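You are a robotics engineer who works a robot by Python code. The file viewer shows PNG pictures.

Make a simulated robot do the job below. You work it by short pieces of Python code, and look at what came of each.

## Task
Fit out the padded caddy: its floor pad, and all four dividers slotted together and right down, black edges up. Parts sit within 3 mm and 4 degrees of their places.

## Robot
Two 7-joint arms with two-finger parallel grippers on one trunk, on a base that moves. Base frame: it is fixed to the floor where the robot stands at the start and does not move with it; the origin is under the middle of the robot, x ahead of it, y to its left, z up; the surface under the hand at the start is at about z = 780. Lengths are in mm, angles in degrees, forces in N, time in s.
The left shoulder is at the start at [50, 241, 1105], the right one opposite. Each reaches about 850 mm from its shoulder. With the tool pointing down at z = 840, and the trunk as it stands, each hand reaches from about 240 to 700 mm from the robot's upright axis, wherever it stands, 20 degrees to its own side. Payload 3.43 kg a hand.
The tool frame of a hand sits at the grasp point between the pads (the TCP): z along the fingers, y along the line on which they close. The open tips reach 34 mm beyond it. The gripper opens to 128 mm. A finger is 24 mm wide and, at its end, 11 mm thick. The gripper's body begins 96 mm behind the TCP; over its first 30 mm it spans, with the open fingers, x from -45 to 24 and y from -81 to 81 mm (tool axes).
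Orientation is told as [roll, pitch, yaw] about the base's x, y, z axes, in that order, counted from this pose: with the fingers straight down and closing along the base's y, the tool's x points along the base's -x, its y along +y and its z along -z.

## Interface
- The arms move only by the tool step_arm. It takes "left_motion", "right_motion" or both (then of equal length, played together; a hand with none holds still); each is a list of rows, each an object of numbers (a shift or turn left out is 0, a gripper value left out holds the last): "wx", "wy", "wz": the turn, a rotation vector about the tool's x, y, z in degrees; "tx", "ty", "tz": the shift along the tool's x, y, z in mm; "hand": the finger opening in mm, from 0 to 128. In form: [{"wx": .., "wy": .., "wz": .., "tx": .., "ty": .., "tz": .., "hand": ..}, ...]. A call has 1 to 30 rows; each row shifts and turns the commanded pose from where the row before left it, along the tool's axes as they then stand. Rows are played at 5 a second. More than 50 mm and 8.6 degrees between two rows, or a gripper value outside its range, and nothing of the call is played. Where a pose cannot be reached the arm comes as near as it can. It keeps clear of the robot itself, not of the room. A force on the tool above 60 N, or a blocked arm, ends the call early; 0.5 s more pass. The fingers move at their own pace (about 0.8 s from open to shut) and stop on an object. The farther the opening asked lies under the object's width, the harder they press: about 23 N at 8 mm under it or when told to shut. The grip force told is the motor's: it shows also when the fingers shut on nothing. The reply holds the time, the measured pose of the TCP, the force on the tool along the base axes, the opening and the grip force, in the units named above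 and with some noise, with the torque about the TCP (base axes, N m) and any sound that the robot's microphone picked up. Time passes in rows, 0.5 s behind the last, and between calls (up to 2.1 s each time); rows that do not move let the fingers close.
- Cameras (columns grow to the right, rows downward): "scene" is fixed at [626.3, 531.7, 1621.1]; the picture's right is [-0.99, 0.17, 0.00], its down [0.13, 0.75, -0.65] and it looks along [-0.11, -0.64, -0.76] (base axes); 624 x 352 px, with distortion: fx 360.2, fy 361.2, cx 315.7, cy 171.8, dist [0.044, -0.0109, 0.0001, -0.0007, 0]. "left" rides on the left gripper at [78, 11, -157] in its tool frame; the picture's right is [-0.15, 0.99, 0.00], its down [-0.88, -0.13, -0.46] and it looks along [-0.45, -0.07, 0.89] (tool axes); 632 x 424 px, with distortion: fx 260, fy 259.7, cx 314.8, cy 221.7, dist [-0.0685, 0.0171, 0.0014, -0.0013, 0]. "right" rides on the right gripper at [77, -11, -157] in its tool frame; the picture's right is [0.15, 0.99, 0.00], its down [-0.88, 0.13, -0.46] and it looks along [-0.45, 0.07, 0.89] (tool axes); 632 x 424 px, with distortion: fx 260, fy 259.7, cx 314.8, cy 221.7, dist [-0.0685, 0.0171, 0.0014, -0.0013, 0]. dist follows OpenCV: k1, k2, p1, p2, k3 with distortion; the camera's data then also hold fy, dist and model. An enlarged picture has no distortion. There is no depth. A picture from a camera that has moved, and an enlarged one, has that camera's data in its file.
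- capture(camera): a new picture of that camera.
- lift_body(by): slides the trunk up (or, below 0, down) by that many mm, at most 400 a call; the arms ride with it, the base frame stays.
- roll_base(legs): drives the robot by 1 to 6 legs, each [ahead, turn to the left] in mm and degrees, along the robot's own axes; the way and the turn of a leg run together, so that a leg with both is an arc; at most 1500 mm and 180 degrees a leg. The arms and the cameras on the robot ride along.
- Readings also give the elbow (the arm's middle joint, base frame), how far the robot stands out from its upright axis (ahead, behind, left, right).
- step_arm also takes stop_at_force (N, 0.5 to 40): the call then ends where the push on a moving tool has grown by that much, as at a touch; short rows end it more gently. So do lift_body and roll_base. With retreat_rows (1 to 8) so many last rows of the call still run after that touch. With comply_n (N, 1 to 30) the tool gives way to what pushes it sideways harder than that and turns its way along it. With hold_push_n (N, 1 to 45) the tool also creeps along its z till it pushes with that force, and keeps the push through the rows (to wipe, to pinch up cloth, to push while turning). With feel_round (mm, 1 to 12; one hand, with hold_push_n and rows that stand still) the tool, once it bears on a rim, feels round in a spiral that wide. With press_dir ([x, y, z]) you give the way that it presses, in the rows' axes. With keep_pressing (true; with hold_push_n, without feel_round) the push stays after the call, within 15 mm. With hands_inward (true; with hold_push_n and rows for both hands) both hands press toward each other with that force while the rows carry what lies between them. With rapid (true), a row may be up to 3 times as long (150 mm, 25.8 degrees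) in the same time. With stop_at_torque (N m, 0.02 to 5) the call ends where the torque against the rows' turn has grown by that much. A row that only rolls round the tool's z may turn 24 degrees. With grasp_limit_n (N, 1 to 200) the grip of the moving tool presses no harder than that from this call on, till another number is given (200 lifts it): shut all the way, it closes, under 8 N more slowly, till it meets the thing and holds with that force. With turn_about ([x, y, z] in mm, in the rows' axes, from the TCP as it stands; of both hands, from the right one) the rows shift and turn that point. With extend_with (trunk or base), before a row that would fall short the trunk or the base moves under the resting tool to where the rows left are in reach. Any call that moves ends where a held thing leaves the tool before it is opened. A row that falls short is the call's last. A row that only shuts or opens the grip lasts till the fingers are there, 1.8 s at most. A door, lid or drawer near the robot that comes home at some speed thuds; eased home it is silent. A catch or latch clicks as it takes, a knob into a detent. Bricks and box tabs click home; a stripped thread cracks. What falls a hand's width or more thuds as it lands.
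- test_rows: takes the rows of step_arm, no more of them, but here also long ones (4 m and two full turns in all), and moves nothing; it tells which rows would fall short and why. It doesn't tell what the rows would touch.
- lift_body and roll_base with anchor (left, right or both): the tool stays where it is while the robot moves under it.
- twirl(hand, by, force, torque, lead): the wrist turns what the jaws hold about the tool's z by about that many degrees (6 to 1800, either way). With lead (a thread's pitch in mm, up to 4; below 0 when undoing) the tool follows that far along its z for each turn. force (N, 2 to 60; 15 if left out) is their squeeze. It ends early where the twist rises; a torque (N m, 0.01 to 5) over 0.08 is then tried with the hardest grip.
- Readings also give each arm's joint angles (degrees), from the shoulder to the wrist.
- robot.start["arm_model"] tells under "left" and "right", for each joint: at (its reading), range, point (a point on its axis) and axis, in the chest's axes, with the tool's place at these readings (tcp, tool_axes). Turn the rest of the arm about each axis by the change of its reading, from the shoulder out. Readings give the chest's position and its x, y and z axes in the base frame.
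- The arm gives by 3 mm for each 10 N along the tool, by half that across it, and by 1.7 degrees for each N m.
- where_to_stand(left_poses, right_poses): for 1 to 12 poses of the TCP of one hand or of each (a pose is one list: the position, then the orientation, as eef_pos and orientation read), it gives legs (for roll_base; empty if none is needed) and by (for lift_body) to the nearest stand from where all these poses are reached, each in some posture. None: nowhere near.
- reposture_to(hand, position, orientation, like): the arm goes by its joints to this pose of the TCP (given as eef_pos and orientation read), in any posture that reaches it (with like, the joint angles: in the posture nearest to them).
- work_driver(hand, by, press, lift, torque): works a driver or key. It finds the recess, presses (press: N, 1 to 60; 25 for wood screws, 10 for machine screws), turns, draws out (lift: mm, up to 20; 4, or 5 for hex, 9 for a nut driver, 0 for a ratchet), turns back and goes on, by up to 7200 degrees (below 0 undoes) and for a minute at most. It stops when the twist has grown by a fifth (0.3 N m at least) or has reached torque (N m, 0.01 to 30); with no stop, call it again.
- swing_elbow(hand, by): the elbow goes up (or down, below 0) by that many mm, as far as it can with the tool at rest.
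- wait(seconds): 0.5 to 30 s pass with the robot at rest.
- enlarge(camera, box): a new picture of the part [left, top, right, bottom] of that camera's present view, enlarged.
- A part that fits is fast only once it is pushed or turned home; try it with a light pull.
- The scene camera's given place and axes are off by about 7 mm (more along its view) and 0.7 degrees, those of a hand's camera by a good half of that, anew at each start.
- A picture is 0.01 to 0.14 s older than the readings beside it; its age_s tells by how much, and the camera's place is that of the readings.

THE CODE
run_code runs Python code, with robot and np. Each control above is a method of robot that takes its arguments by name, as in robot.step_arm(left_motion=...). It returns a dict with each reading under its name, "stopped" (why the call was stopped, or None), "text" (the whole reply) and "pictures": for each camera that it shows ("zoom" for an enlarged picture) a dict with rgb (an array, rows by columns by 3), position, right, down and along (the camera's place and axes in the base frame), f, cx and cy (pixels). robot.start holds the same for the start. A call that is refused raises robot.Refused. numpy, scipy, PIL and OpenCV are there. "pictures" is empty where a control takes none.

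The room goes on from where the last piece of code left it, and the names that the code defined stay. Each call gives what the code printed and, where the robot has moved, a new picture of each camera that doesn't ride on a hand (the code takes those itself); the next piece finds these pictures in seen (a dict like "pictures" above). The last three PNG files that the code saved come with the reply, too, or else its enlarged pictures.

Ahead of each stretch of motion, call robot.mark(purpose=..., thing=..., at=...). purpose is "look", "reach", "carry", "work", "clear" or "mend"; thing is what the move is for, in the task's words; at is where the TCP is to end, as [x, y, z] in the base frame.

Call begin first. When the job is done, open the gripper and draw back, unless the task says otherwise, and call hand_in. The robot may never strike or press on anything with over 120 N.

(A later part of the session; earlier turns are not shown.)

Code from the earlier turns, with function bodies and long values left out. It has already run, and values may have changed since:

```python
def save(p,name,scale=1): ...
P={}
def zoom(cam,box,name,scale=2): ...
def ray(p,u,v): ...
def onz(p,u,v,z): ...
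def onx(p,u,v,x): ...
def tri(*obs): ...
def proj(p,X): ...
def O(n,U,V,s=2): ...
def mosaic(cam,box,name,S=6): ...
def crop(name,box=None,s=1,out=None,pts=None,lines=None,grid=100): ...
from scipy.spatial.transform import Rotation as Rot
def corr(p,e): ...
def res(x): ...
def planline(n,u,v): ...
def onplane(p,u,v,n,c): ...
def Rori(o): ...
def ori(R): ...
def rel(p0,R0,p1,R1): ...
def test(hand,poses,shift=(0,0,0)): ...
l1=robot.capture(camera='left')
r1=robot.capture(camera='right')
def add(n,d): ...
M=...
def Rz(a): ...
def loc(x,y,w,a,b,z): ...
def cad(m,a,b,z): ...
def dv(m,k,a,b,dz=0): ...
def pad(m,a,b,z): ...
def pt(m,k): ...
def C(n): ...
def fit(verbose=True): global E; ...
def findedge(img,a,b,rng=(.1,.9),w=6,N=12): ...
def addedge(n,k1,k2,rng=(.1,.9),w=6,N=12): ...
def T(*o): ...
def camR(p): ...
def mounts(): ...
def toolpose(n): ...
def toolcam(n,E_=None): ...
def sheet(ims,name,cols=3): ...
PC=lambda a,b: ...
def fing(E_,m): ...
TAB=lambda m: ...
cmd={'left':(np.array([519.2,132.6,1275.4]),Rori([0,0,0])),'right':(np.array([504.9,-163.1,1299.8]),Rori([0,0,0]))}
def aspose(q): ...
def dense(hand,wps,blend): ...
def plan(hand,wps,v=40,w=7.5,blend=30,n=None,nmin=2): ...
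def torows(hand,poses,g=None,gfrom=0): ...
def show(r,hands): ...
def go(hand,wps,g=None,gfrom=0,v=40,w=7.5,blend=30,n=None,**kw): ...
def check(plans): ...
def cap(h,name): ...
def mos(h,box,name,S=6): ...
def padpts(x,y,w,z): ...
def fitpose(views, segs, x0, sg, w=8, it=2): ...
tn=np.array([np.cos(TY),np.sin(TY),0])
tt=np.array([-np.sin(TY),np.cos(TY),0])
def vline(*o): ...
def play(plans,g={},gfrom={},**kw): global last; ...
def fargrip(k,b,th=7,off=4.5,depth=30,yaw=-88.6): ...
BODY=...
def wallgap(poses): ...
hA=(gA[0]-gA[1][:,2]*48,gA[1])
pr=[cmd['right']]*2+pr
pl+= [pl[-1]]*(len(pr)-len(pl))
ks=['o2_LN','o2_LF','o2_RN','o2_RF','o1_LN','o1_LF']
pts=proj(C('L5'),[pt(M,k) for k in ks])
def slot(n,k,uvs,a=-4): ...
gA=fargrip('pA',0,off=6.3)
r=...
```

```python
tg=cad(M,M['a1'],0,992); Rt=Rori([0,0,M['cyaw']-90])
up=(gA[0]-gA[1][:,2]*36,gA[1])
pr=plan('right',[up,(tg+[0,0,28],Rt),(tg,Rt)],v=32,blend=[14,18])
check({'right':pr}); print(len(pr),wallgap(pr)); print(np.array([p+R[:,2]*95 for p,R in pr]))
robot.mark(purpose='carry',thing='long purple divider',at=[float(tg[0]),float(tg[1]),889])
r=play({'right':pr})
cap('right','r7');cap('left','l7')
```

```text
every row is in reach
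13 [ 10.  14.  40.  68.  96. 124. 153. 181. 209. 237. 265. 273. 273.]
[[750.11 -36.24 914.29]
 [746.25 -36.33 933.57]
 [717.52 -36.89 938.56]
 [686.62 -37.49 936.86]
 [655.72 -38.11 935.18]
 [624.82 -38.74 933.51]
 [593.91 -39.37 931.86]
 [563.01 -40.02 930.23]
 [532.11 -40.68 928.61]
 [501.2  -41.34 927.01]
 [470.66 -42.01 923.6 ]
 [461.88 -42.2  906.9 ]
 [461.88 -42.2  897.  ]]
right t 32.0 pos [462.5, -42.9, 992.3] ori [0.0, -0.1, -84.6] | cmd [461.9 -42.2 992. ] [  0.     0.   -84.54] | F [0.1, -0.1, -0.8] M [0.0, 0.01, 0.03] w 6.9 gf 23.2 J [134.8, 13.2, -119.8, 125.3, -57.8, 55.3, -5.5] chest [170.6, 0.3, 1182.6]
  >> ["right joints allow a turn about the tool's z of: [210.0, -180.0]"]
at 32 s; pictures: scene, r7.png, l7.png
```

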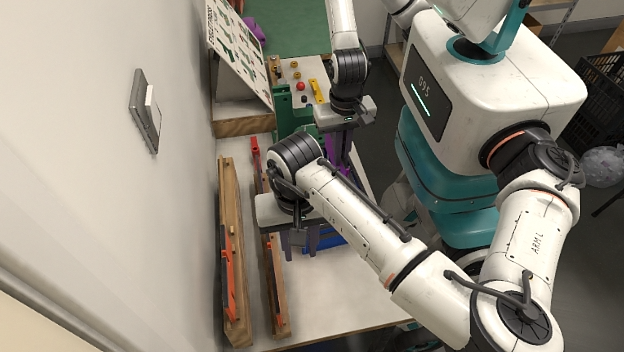

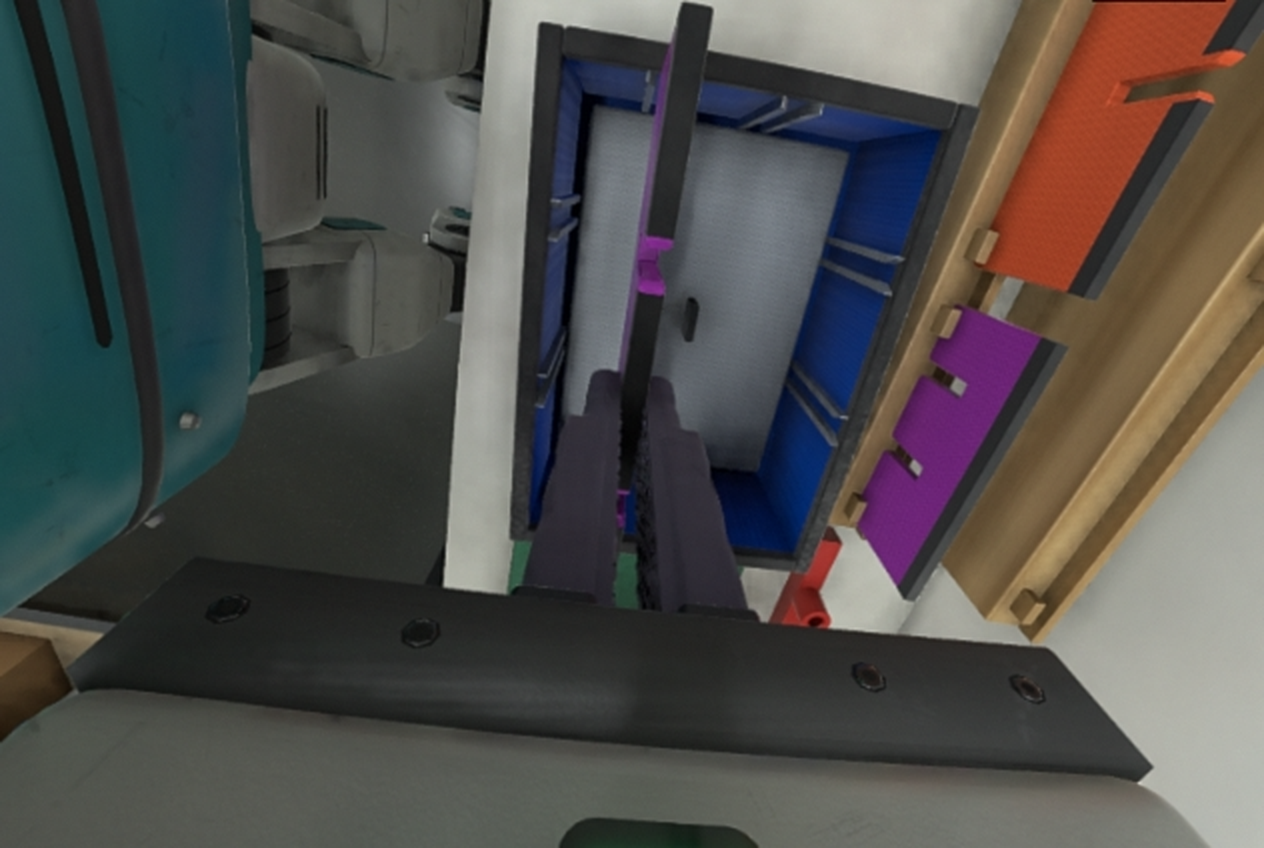

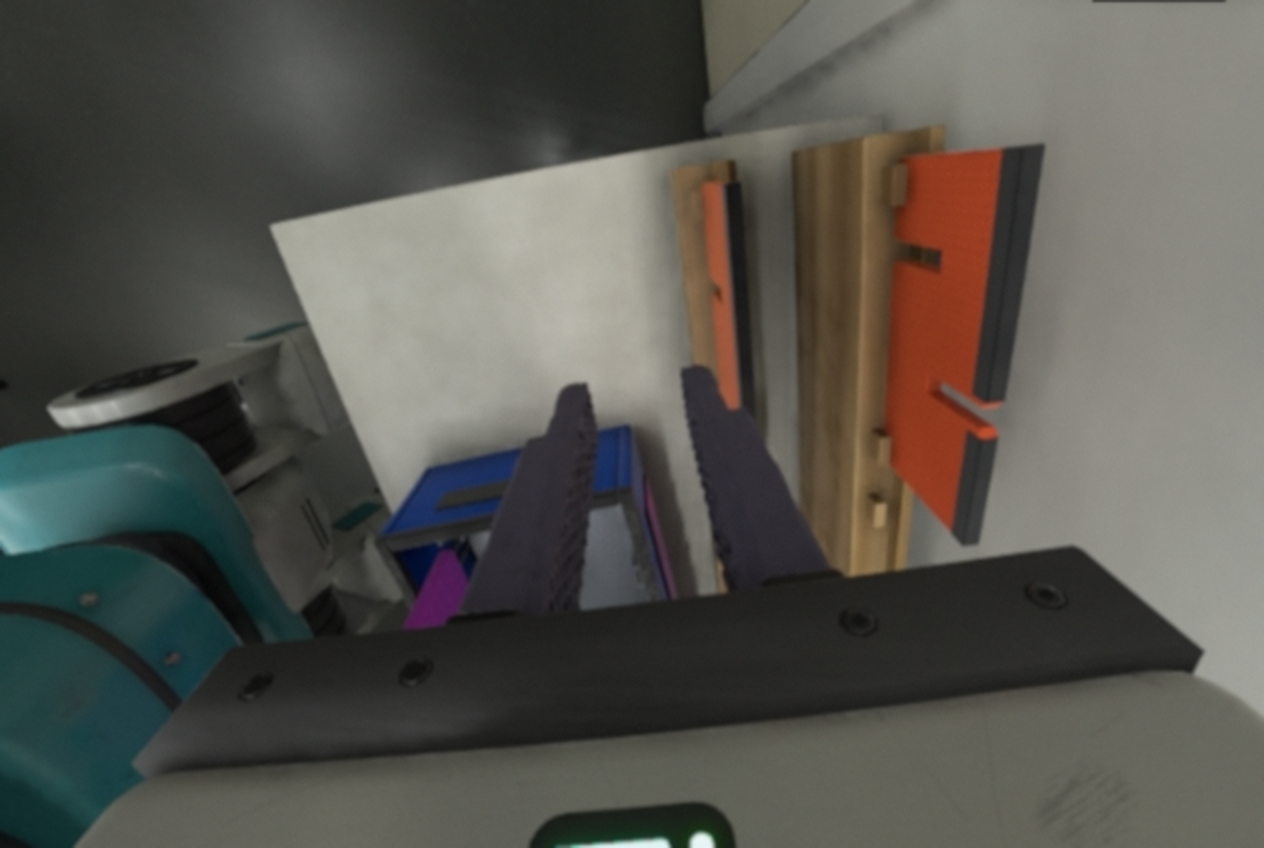

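```python
mos('right',[250,0,500,310],'R7',S=4); mos('right',[300,0,420,80],'R7z'); mos('left',[180,250,270,320],'L7'); mosaic('scene',[300,110,390,220],'S7')
def dbox(H,h=90.4,t=4):
    c=[[a,b,z] for z in (0,-h) for a,b in [(-t,-H),(t,-H),(t,H),(-t,H)]]
    return [(c[i],c[j]) for i,j in [(0,1),(1,2),(2,3),(3,0),(4,5),(5,6),(6,7),(7,4),(0,4),(1,5),(2,6),(3,7)]]
def wire(n,x,H): 
    Rr=Rot.from_euler('xyz',x[3:6],degrees=True); return [proj(C(n),np.array(x[:3])+Rr.apply(np.array(e))) for e in dbox(H)]
RIB=[a+b+c for a in 'nflr' for b in '1234' for c in ('','w')]
x0=np.r_[cad(M,M['a1'],0,987.5),0,0,M['cyaw']]
def ribpts(n): return proj(C(n),[pt(M,k) for k in RIB])
crop('R7',pts=ribpts('R7'),lines=wire('R7',x0,M['HL']))
crop('R7z',s=2,pts=ribpts('R7z'),grid=50)
sheet([crop('L7',s=1.5,pts=ribpts('L7'),lines=wire('L7',x0,M['HL']),out=False,grid=50),crop('S7',s=1.5,pts=ribpts('S7'),lines=wire('S7',x0,M['HL']),out=False,grid=50)],'a')
print(dict(zip(RIB,ribpts('R7').round(1).tolist())))
print(dict(zip(RIB[16:24],ribpts('R7z')[16:24].round(1).tolist())))
print([w.round(1).tolist() for w in wire('R7z',x0,M['HL'])[10:]])
print(toolpose('R7')[0],ori(toolpose('R7')[1]))
```

```text
R7 8 (1321, 1106, 3) pos sd [0. 0. 0.]
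R7z 4 (540, 818, 3) pos sd [0. 0. 0.]
L7 1 (440, 661, 3) pos sd [0. 0. 0.]
S7 3 (657, 628, 3) pos sd [0. 0. 0.]
{'n1': [120.7, 880.5], 'n1w': [103.8, 878.2], 'n2': [125.5, 820.2], 'n2w': [108.1, 817.8], 'n3': [147.3, 541.7], 'n3w': [127.6, 538.6], 'n4': [153.7, 459.8], 'n4w': [133.4, 456.5], 'f1': [699.6, 957.1], 'f1w': [715.2, 959.1], 'f2': [720.2, 901.3], 'f2w': [736.2, 903.5], 'f3': [814.9, 645.4], 'f3w': [832.8, 648.1], 'f4': [842.6, 570.6], 'f4w': [861.0, 573.5], 'l1': [332.7, 204.3], 'l1w': [336.4, 177.0], 'l2': [416.3, 219.3], 'l2w': [420.8, 192.4], 'l3': [612.1, 254.6], 'l3w': [618.5, 228.4], 'l4': [692.6, 269.1], 'l4w': [699.6, 243.1], 'r1': [207.4, 1125.4], 'r1w': [205.8, 1137.3], 'r2': [263.7, 1132.0], 'r2w': [261.7, 1143.8], 'r3': [396.3, 1147.5], 'r3w': [393.4, 1159.1], 'r4': [451.1, 1153.9], 'r4w': [447.9, 1165.4]}
{'l1': [184.2, 286.3], 'l1w': [189.8, 245.4], 'l2': [309.6, 308.8], 'l2w': [316.4, 268.4], 'l3': [603.3, 361.8], 'l3w': [612.9, 322.4], 'l4': [724.0, 383.5], 'l4w': [734.6, 344.6]}
[[[404.9, 25.9], [288.1, 257.2]], [[302.6, 6.0], [226.7, 246.0]]]
[460.84 -42.8  991.81] [  0.06  -0.15 -84.6 ]
at 32 s; pictures: R7.png, R7z.png, a.png
```

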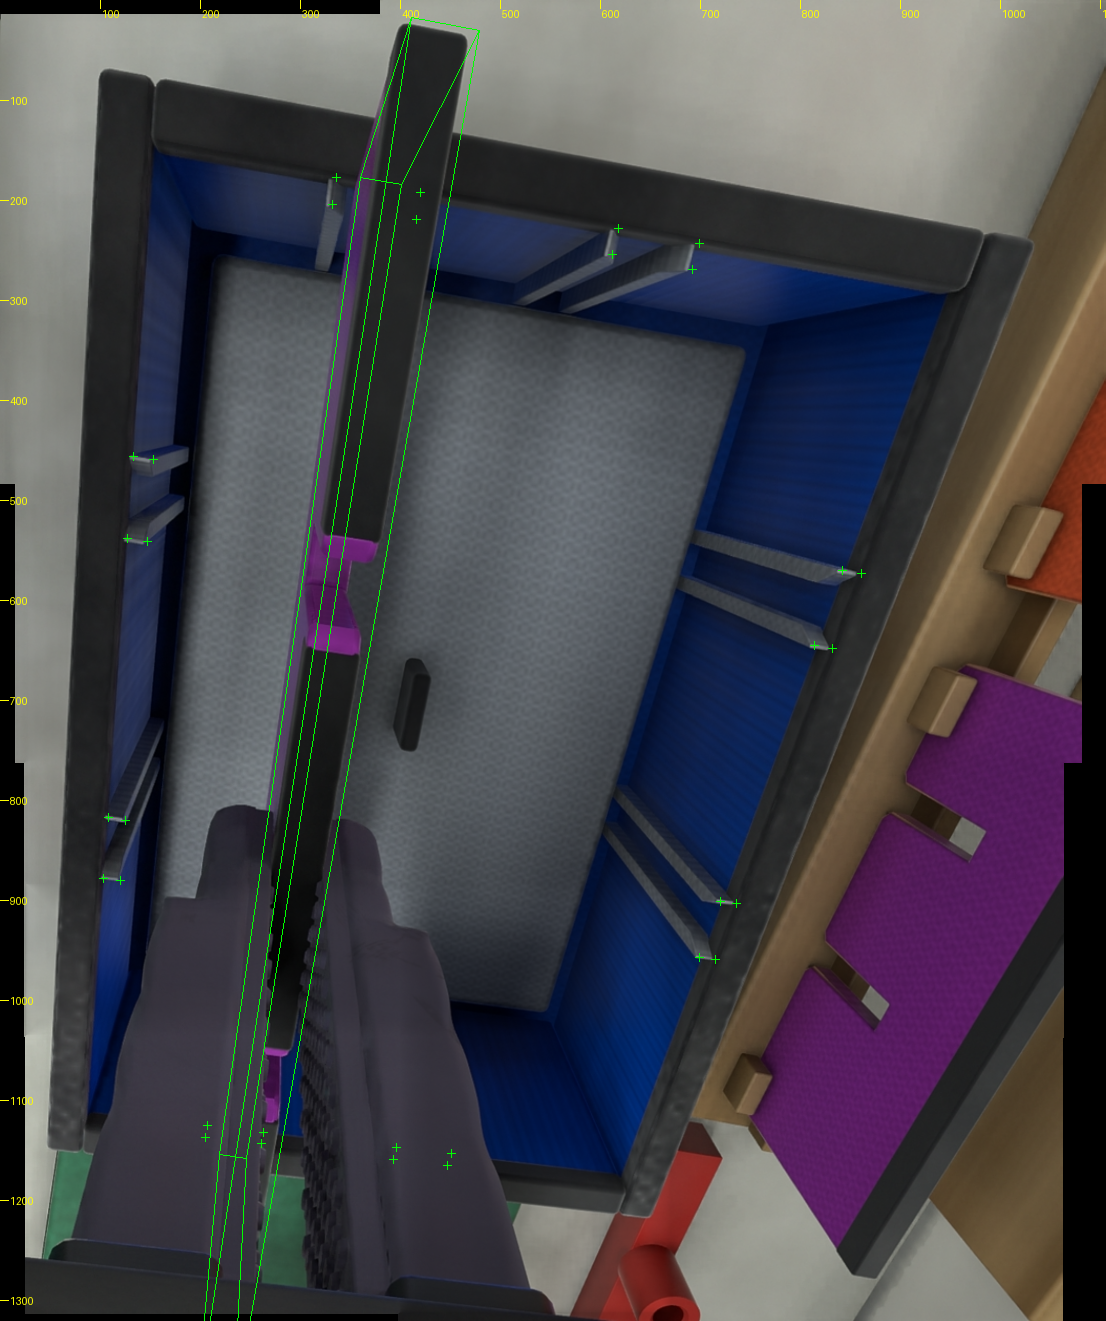

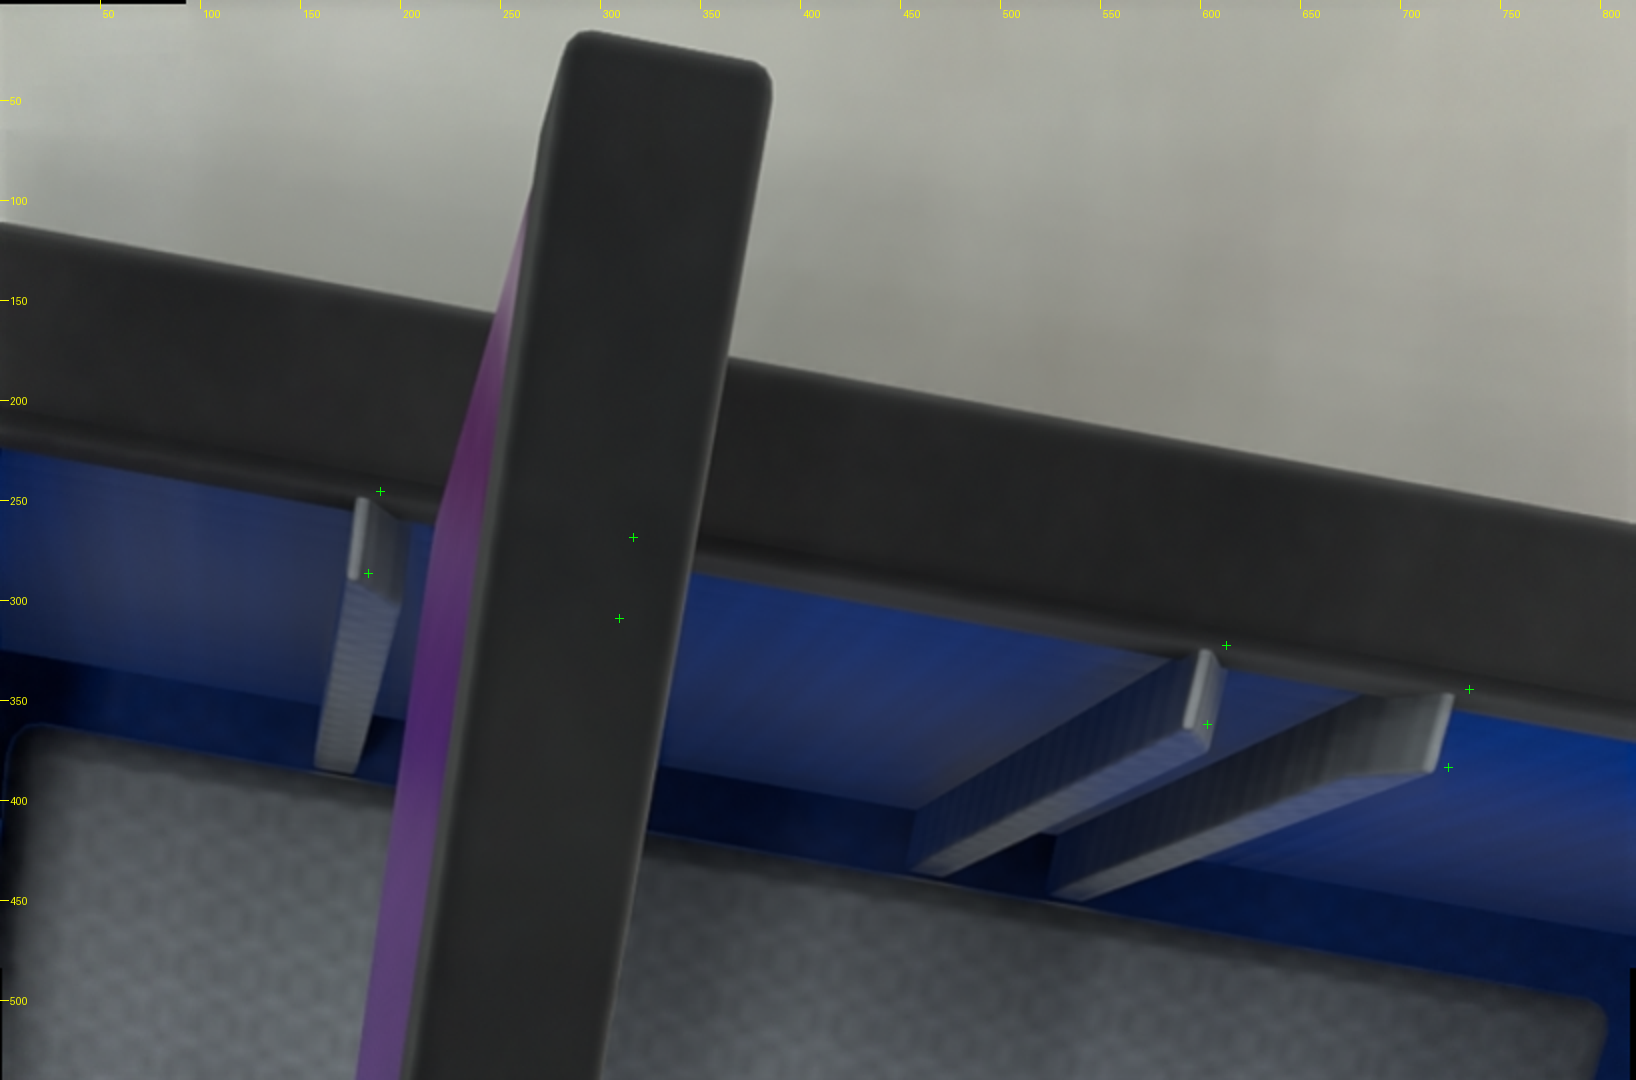

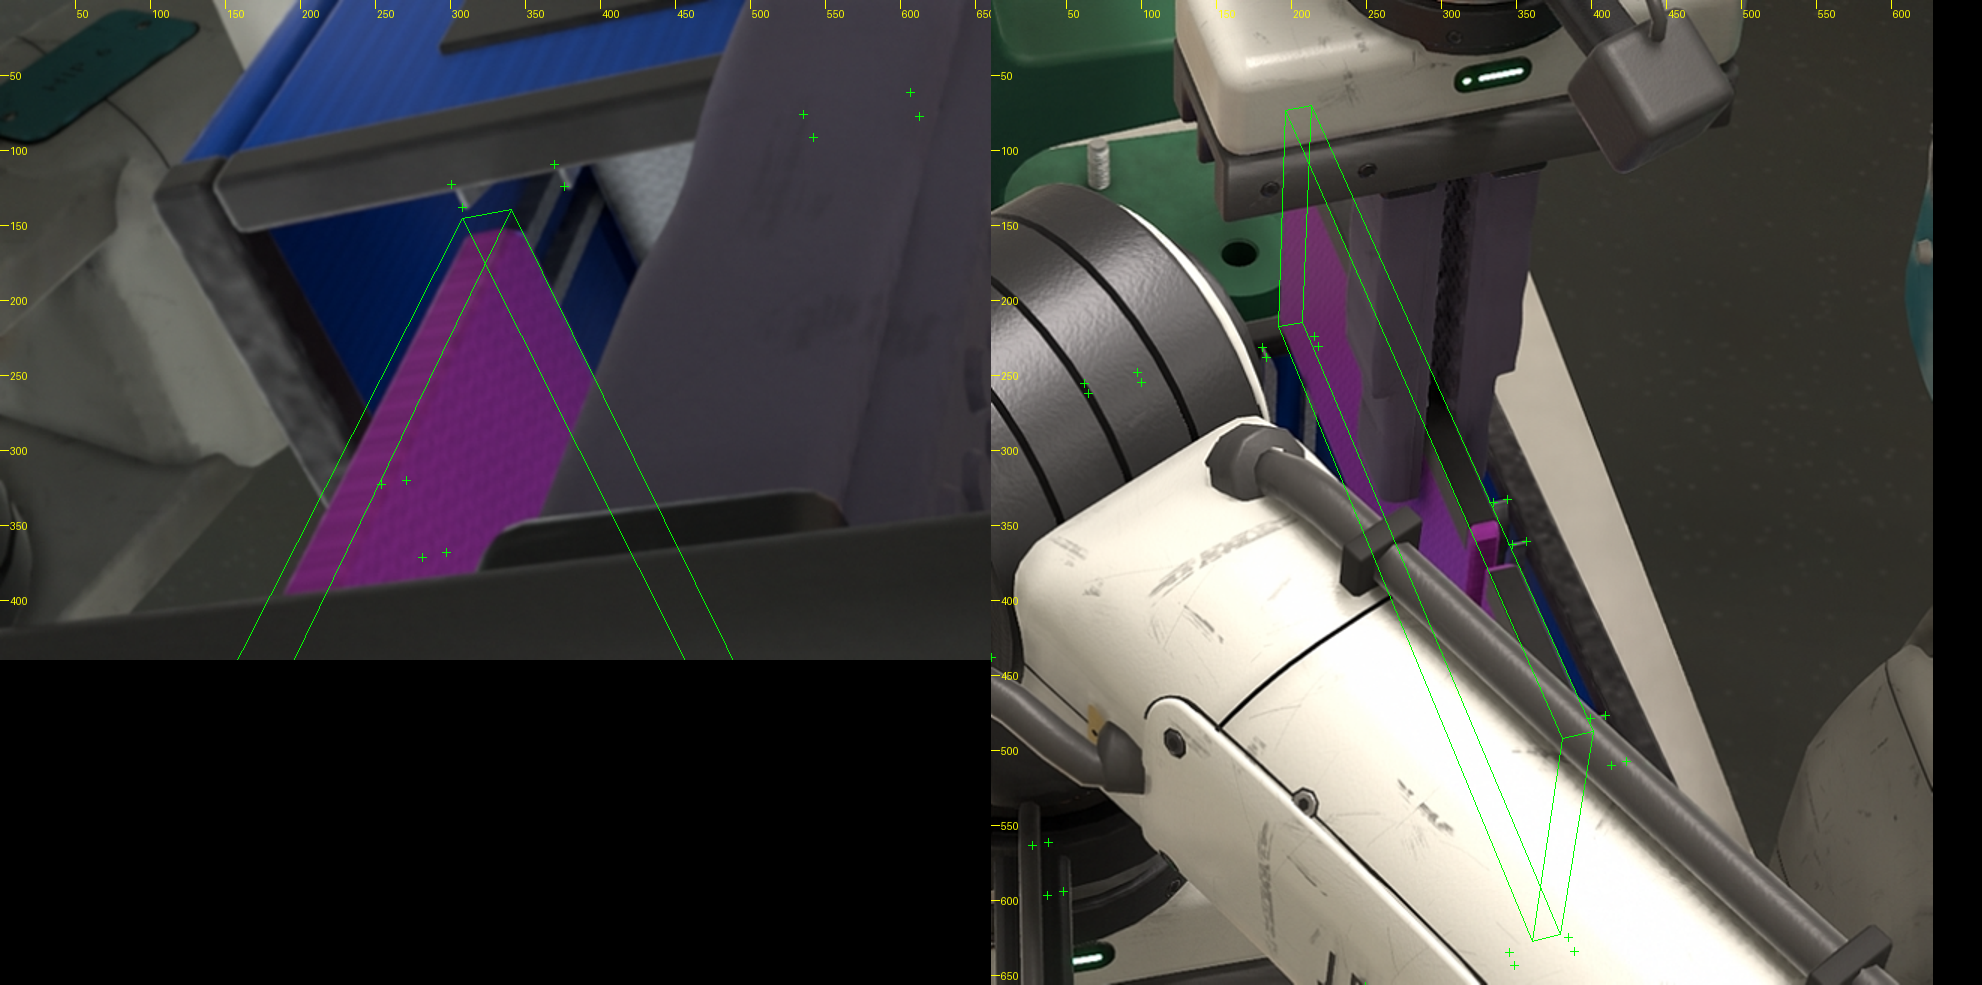

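```python
p=cmd['right'][0].copy(); o=[0,0.4,-84.4]
pr=plan('right',[[p[0],p[1],987,*o],[p[0],p[1],883,*o]],v=5,blend=1); print(len(pr))
r=play({'right':pr},stop_at_force=8)
cap('right','r8');cap('left','l8')
```

```text
24
right t 37.1 pos [463.3, -40.6, 891.0] ori [0.2, 0.4, -84.6] | cmd [461.9 -42.2 891. ] [  0.    0.4 -84.4] | F [-0.2, -0.4, 0.9] M [0.0, 0.0, -0.03] w 6.9 gf 23.0 J [125.5, 2.9, -131.9, 125.1, -74.8, 40.1, 6.0] chest [170.4, 0.4, 1182.5]
STOPPED stopped in row 23 (right hand): the force on the tool changed by as much as was asked; the commanded pose now lies on the row's line, as far along as the tool got
  >> ["right joints allow a turn about the tool's z of: [130.0, -180.0]", "stopped in row 23 (right hand): the force on the tool changed by as much as was asked; the commanded pose now lies on the row's line, as far along as the tool got"]
at 37 s; pictures: scene, r8.png, l8.png
```

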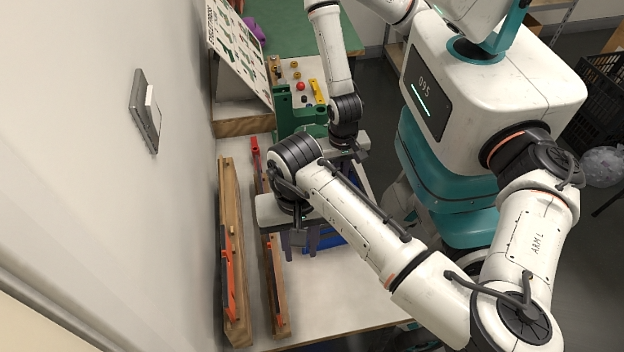

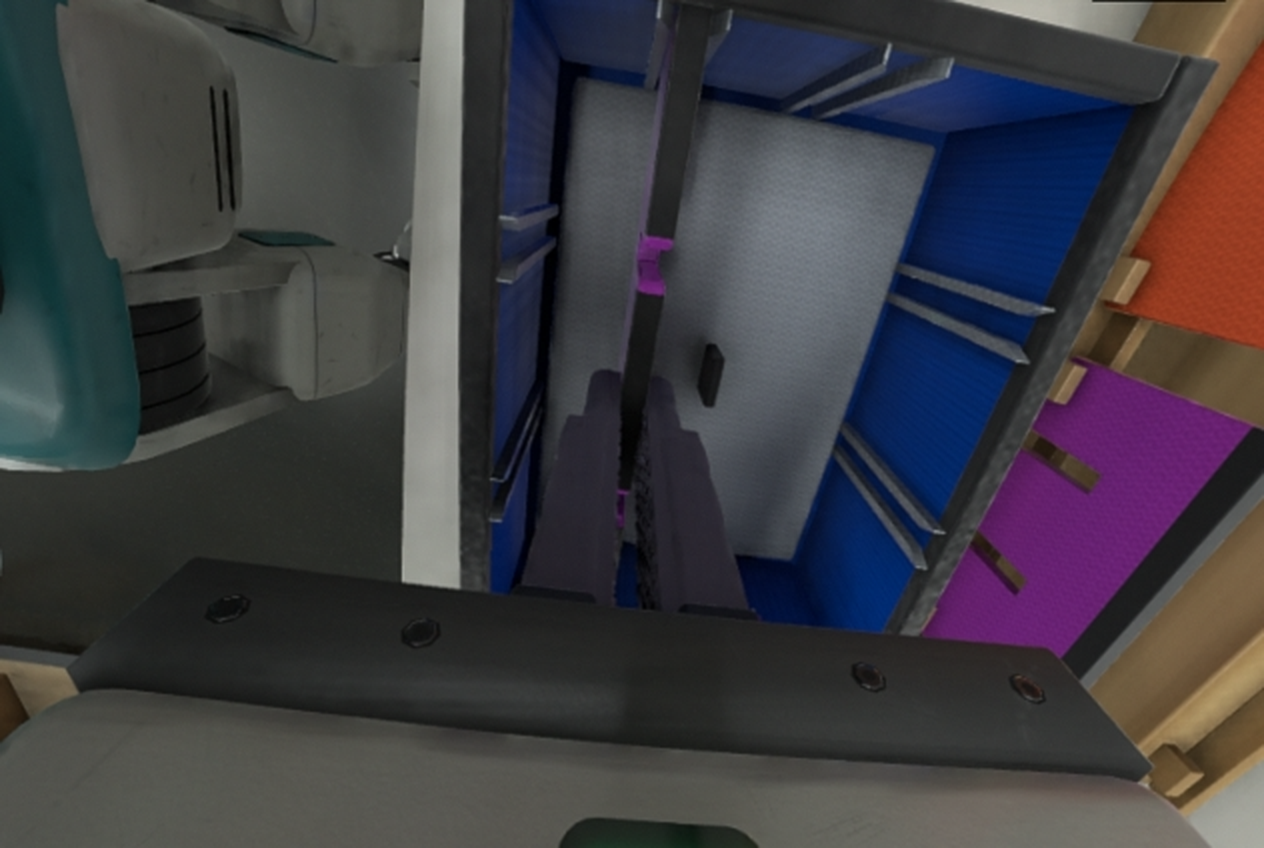

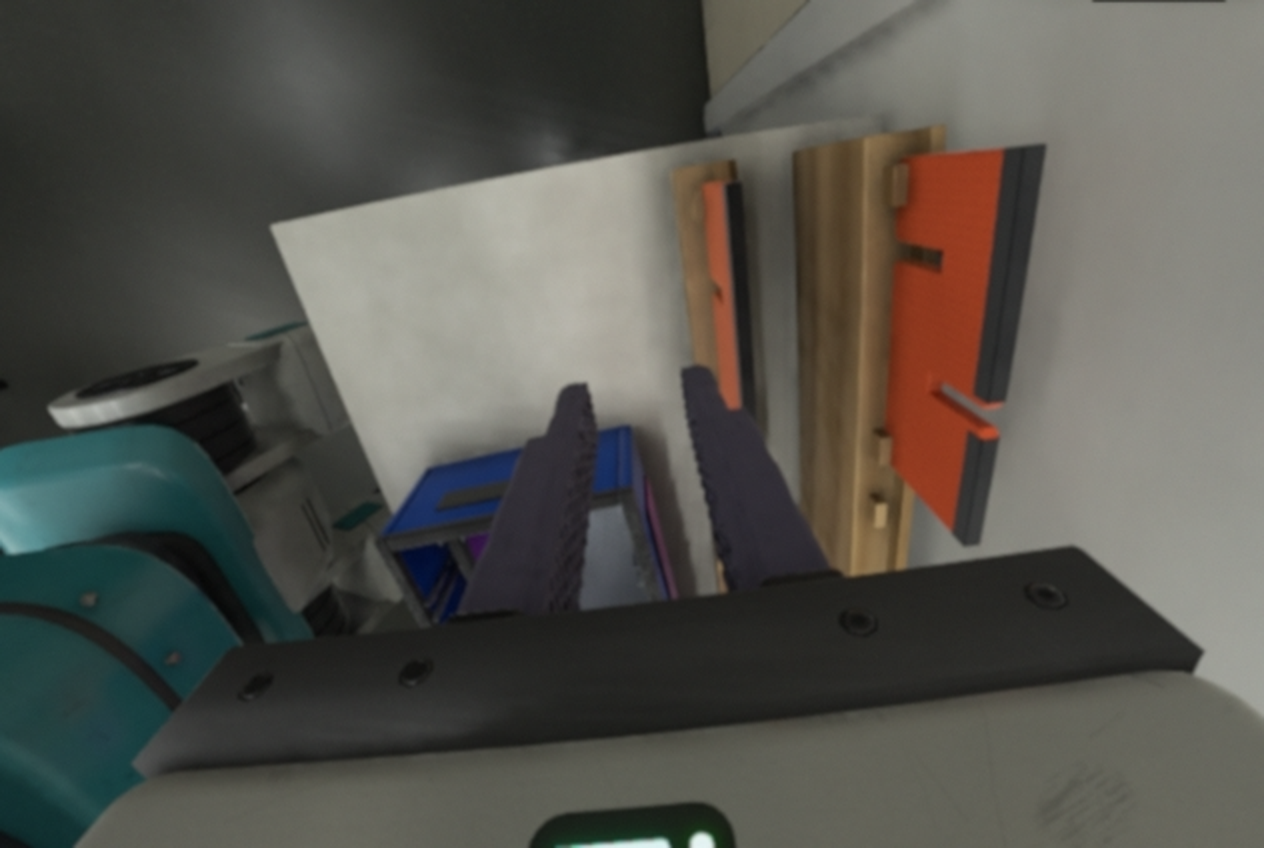

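```python
mos('right',[230,0,620,310],'R8',S=3)
p,R=cmd['right']
pr=[cmd['right']]*3+plan('right',[(p+[0,0,115],R),[680,-150,1020,0,0,-88.6]],v=42,blend=60)
check({'right':pr})
robot.mark(purpose='clear',thing='long purple divider',at=[680,-150,1020])
r=play({'right':pr},{'right':30})
gO=fargrip('o2',5,off=6.0); hO=(gO[0]-gO[1][:,2]*66,gO[1])
pl=plan('left',[[670,204,1058,3,0,-88.6],hO,gO],v=24,blend=[30,22])
check({'left':pl}); print(wallgap(pl)); print(np.array([[tn@(q+R_[:,2]*34),(q+R_[:,2]*34)[2]] for q,R_ in pl]).T)
cap('right','r9')
crop('R8',pts=ribpts('R8'))
```

```text
R8 9 (1008, 1273, 3) pos sd [0. 0. 0.]
every row is in reach
right t 40.8 pos [679.4, -148.9, 1019.9] ori [-0.1, 0.0, -88.5] | cmd [ 680. -150. 1020.] [  0.    0.  -88.6] | F [0.3, 0.1, 0.6] M [0.02, -0.03, 0.0] w 30.0 gf 0.1 J [123.2, 23.7, -126.6, 85.7, -56.8, 73.6, -44.4] chest [170.5, 0.4, 1182.5]
  >> ["right joints allow a turn about the tool's z of: [220.0, -130.0]"]
every row is in reach
[124. 110.  90.  69.  48.  28.  14.  11.   9.   8.]
[[ 612.39  627.43  649.99  673.11  697.07  721.54  737.45  740.51  742.44  743.4 ]
 [ 998.94 1004.81 1013.61 1021.1  1026.09 1027.89 1012.1   988.57  972.86  965.01]]
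at 41 s; pictures: scene, r9.png, R8.png
```

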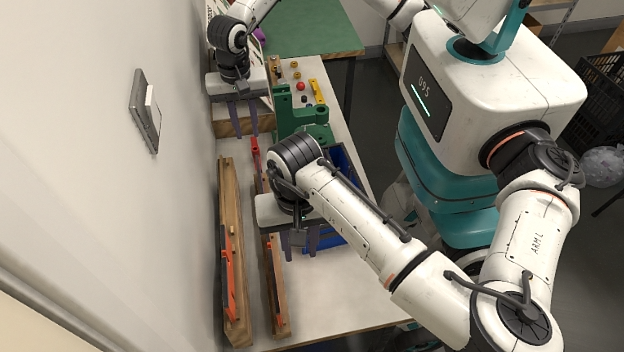

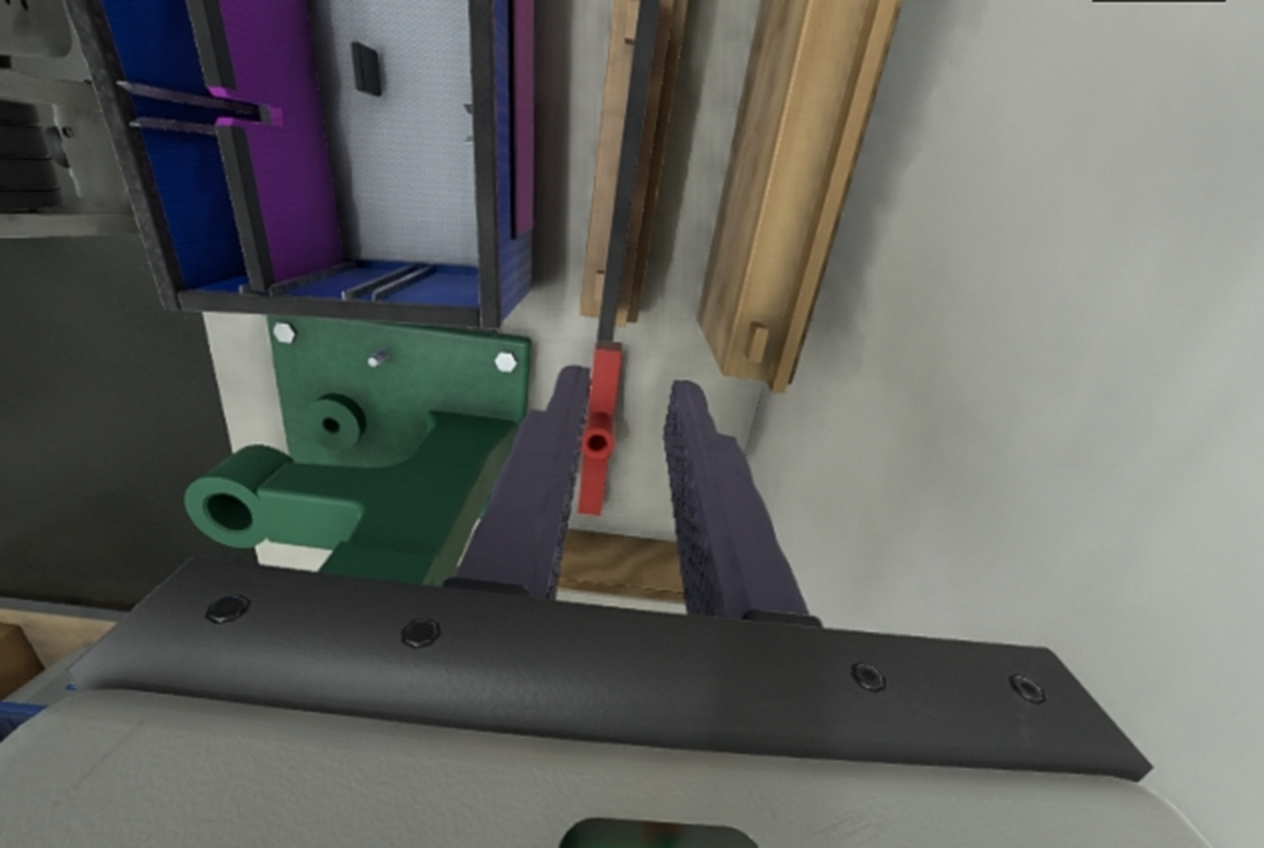

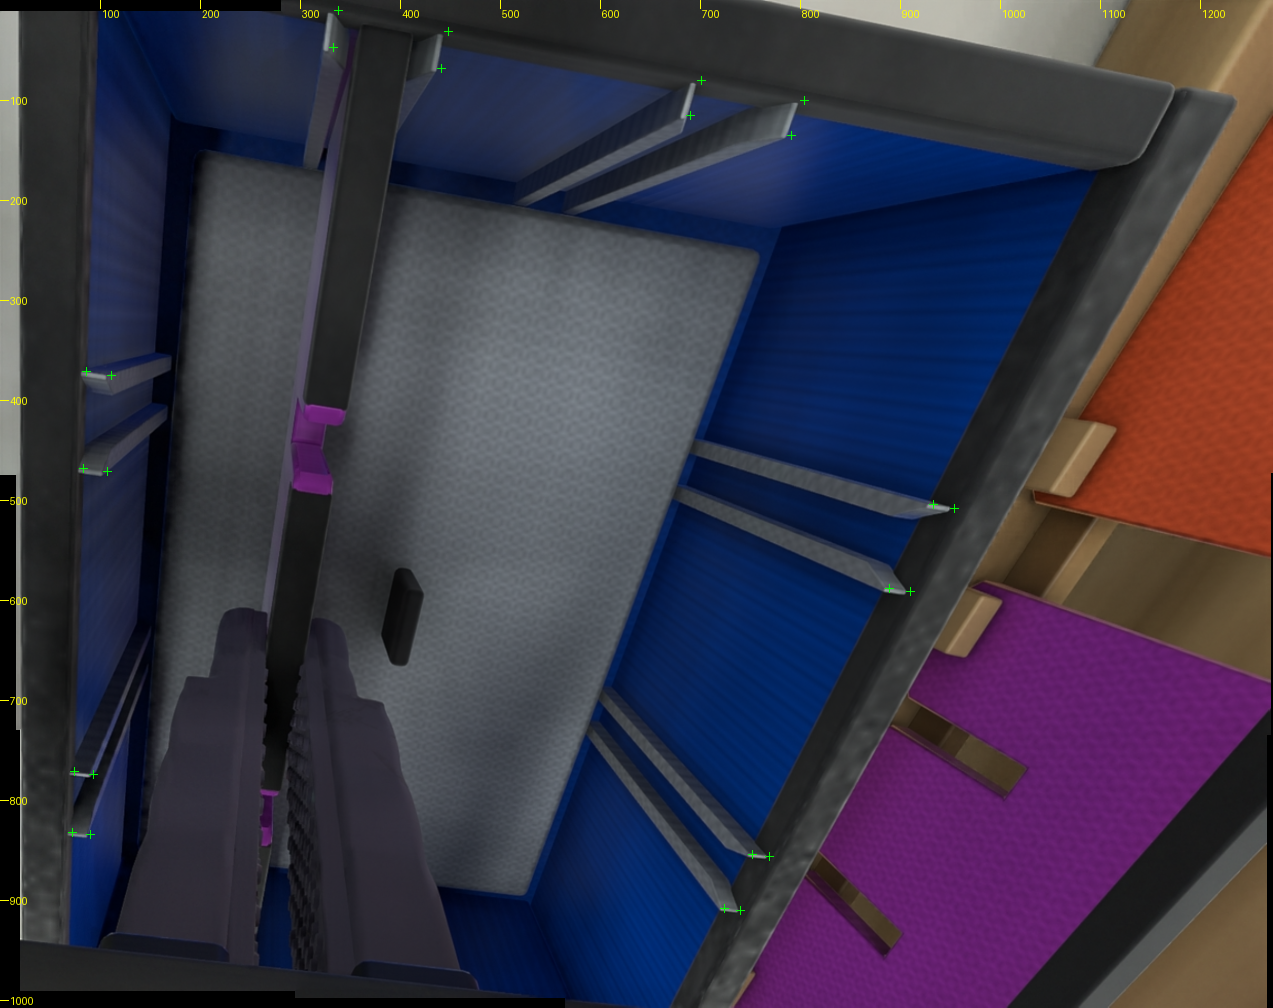

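```python
pl=plan('left',[[670,204,1058,3,0,-88.6],hO,gO],v=19,blend=[30,22])
robot.mark(purpose='reach',thing='short orange divider',at=[float(v) for v in gO[0]])
n=len(pl); pl+=[pl[-1]]*3
r=play({'left':pl[:n]},{'left':38})
ok=not r['stopped'] and np.linalg.norm(r['left_contact_force'])<4
if ok:
    r=play({'left':pl[n:]},{'left':0}); rgO=r
    ok=not r['stopped'] and 5<r['left_width']<9 and np.linalg.norm(r['left_contact_force'])<8
cap('left','l10')
if ok:
    tg=cad(M,-5,M['b2'],993); Rt=Rori([0,0,M['cyaw']])
    up=(gO[0]-gO[1][:,2]*36,gO[1])
    pl=plan('left',[up,(tg+[0,0,28],Rt),(tg,Rt)],v=32,blend=[14,18])
    DV=np.array([[x,0,z] for x in(-89,79) for z in (4,95)])
    gaps=np.array([800-((q+DV@R_.T)@tn).max() for q,R_ in pl])
    t=robot.test_rows(left_motion=torows('left',pl))['text']; print(t,len(pl),wallgap(pl),gaps.round(0))
    if t.startswith('every') and wallgap(pl).min()>6 and gaps.min()>10:
        robot.mark(purpose='carry',thing='short orange divider',at=[float(tg[0]),float(tg[1]),890])
        r=play({'left':pl})
        cap('left','l11');cap('right','r11')
```

```text
left t 43.7 pos [734.4, 198.3, 999.4] ori [7.2, -0.2, -88.9] | cmd [734.6 200.6 998.8] [  7.    0.  -88.6] | F [0.2, 0.6, -0.3] M [-0.03, 0.02, -0.01] w 38.2 gf 0.0 J [101.8, 34.6, -98.9, 81.5, 94.7, -84.3, -42.6] chest [170.5, 0.4, 1182.5]
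  >> ["left joints allow a turn about the tool's z of: [130.0, -210.0]"]
left t 45.1 pos [734.1, 198.3, 999.2] ori [6.9, -0.2, -88.8] | cmd [734.6 200.6 998.8] [  7.    0.  -88.6] | F [-1.4, -0.6, -0.7] M [-0.03, 0.18, 0.07] w 7.2 gf 22.9 J [101.7, 34.5, -98.9, 81.2, 95.0, -84.5, -42.6] chest [170.5, 0.4, 1182.5]
  >> ["left joints allow a turn about the tool's z of: [130.0, -210.0]"]
every row is in reach 17 [  9.  13.  28.  44.  61.  79.  98. 117. 138. 160. 180. 196. 212. 228. 245. 252. 252.] [ 50.  53.  62.  70.  79.  88.  98. 108. 120. 132. 146. 161. 177. 194. 212. 220. 220.]
left t 48.9 pos [491.2, 14.6, 992.9] ori [-0.1, -0.3, 5.4] | cmd [491.3  15.8 993. ] [0.   0.   5.46] | F [-0.1, 0.0, -0.4] M [-0.02, -0.02, 0.0] w 7.2 gf 23.2 J [111.2, 16.3, -100.2, 116.7, 106.5, -77.6, 102.2] chest [171.3, 0.2, 1181.5]
  >> ["left joints allow a turn about the tool's z of: [270.0, -110.0]"]
at 49 s; pictures: scene, l10.png, l11.png, r11.png
```

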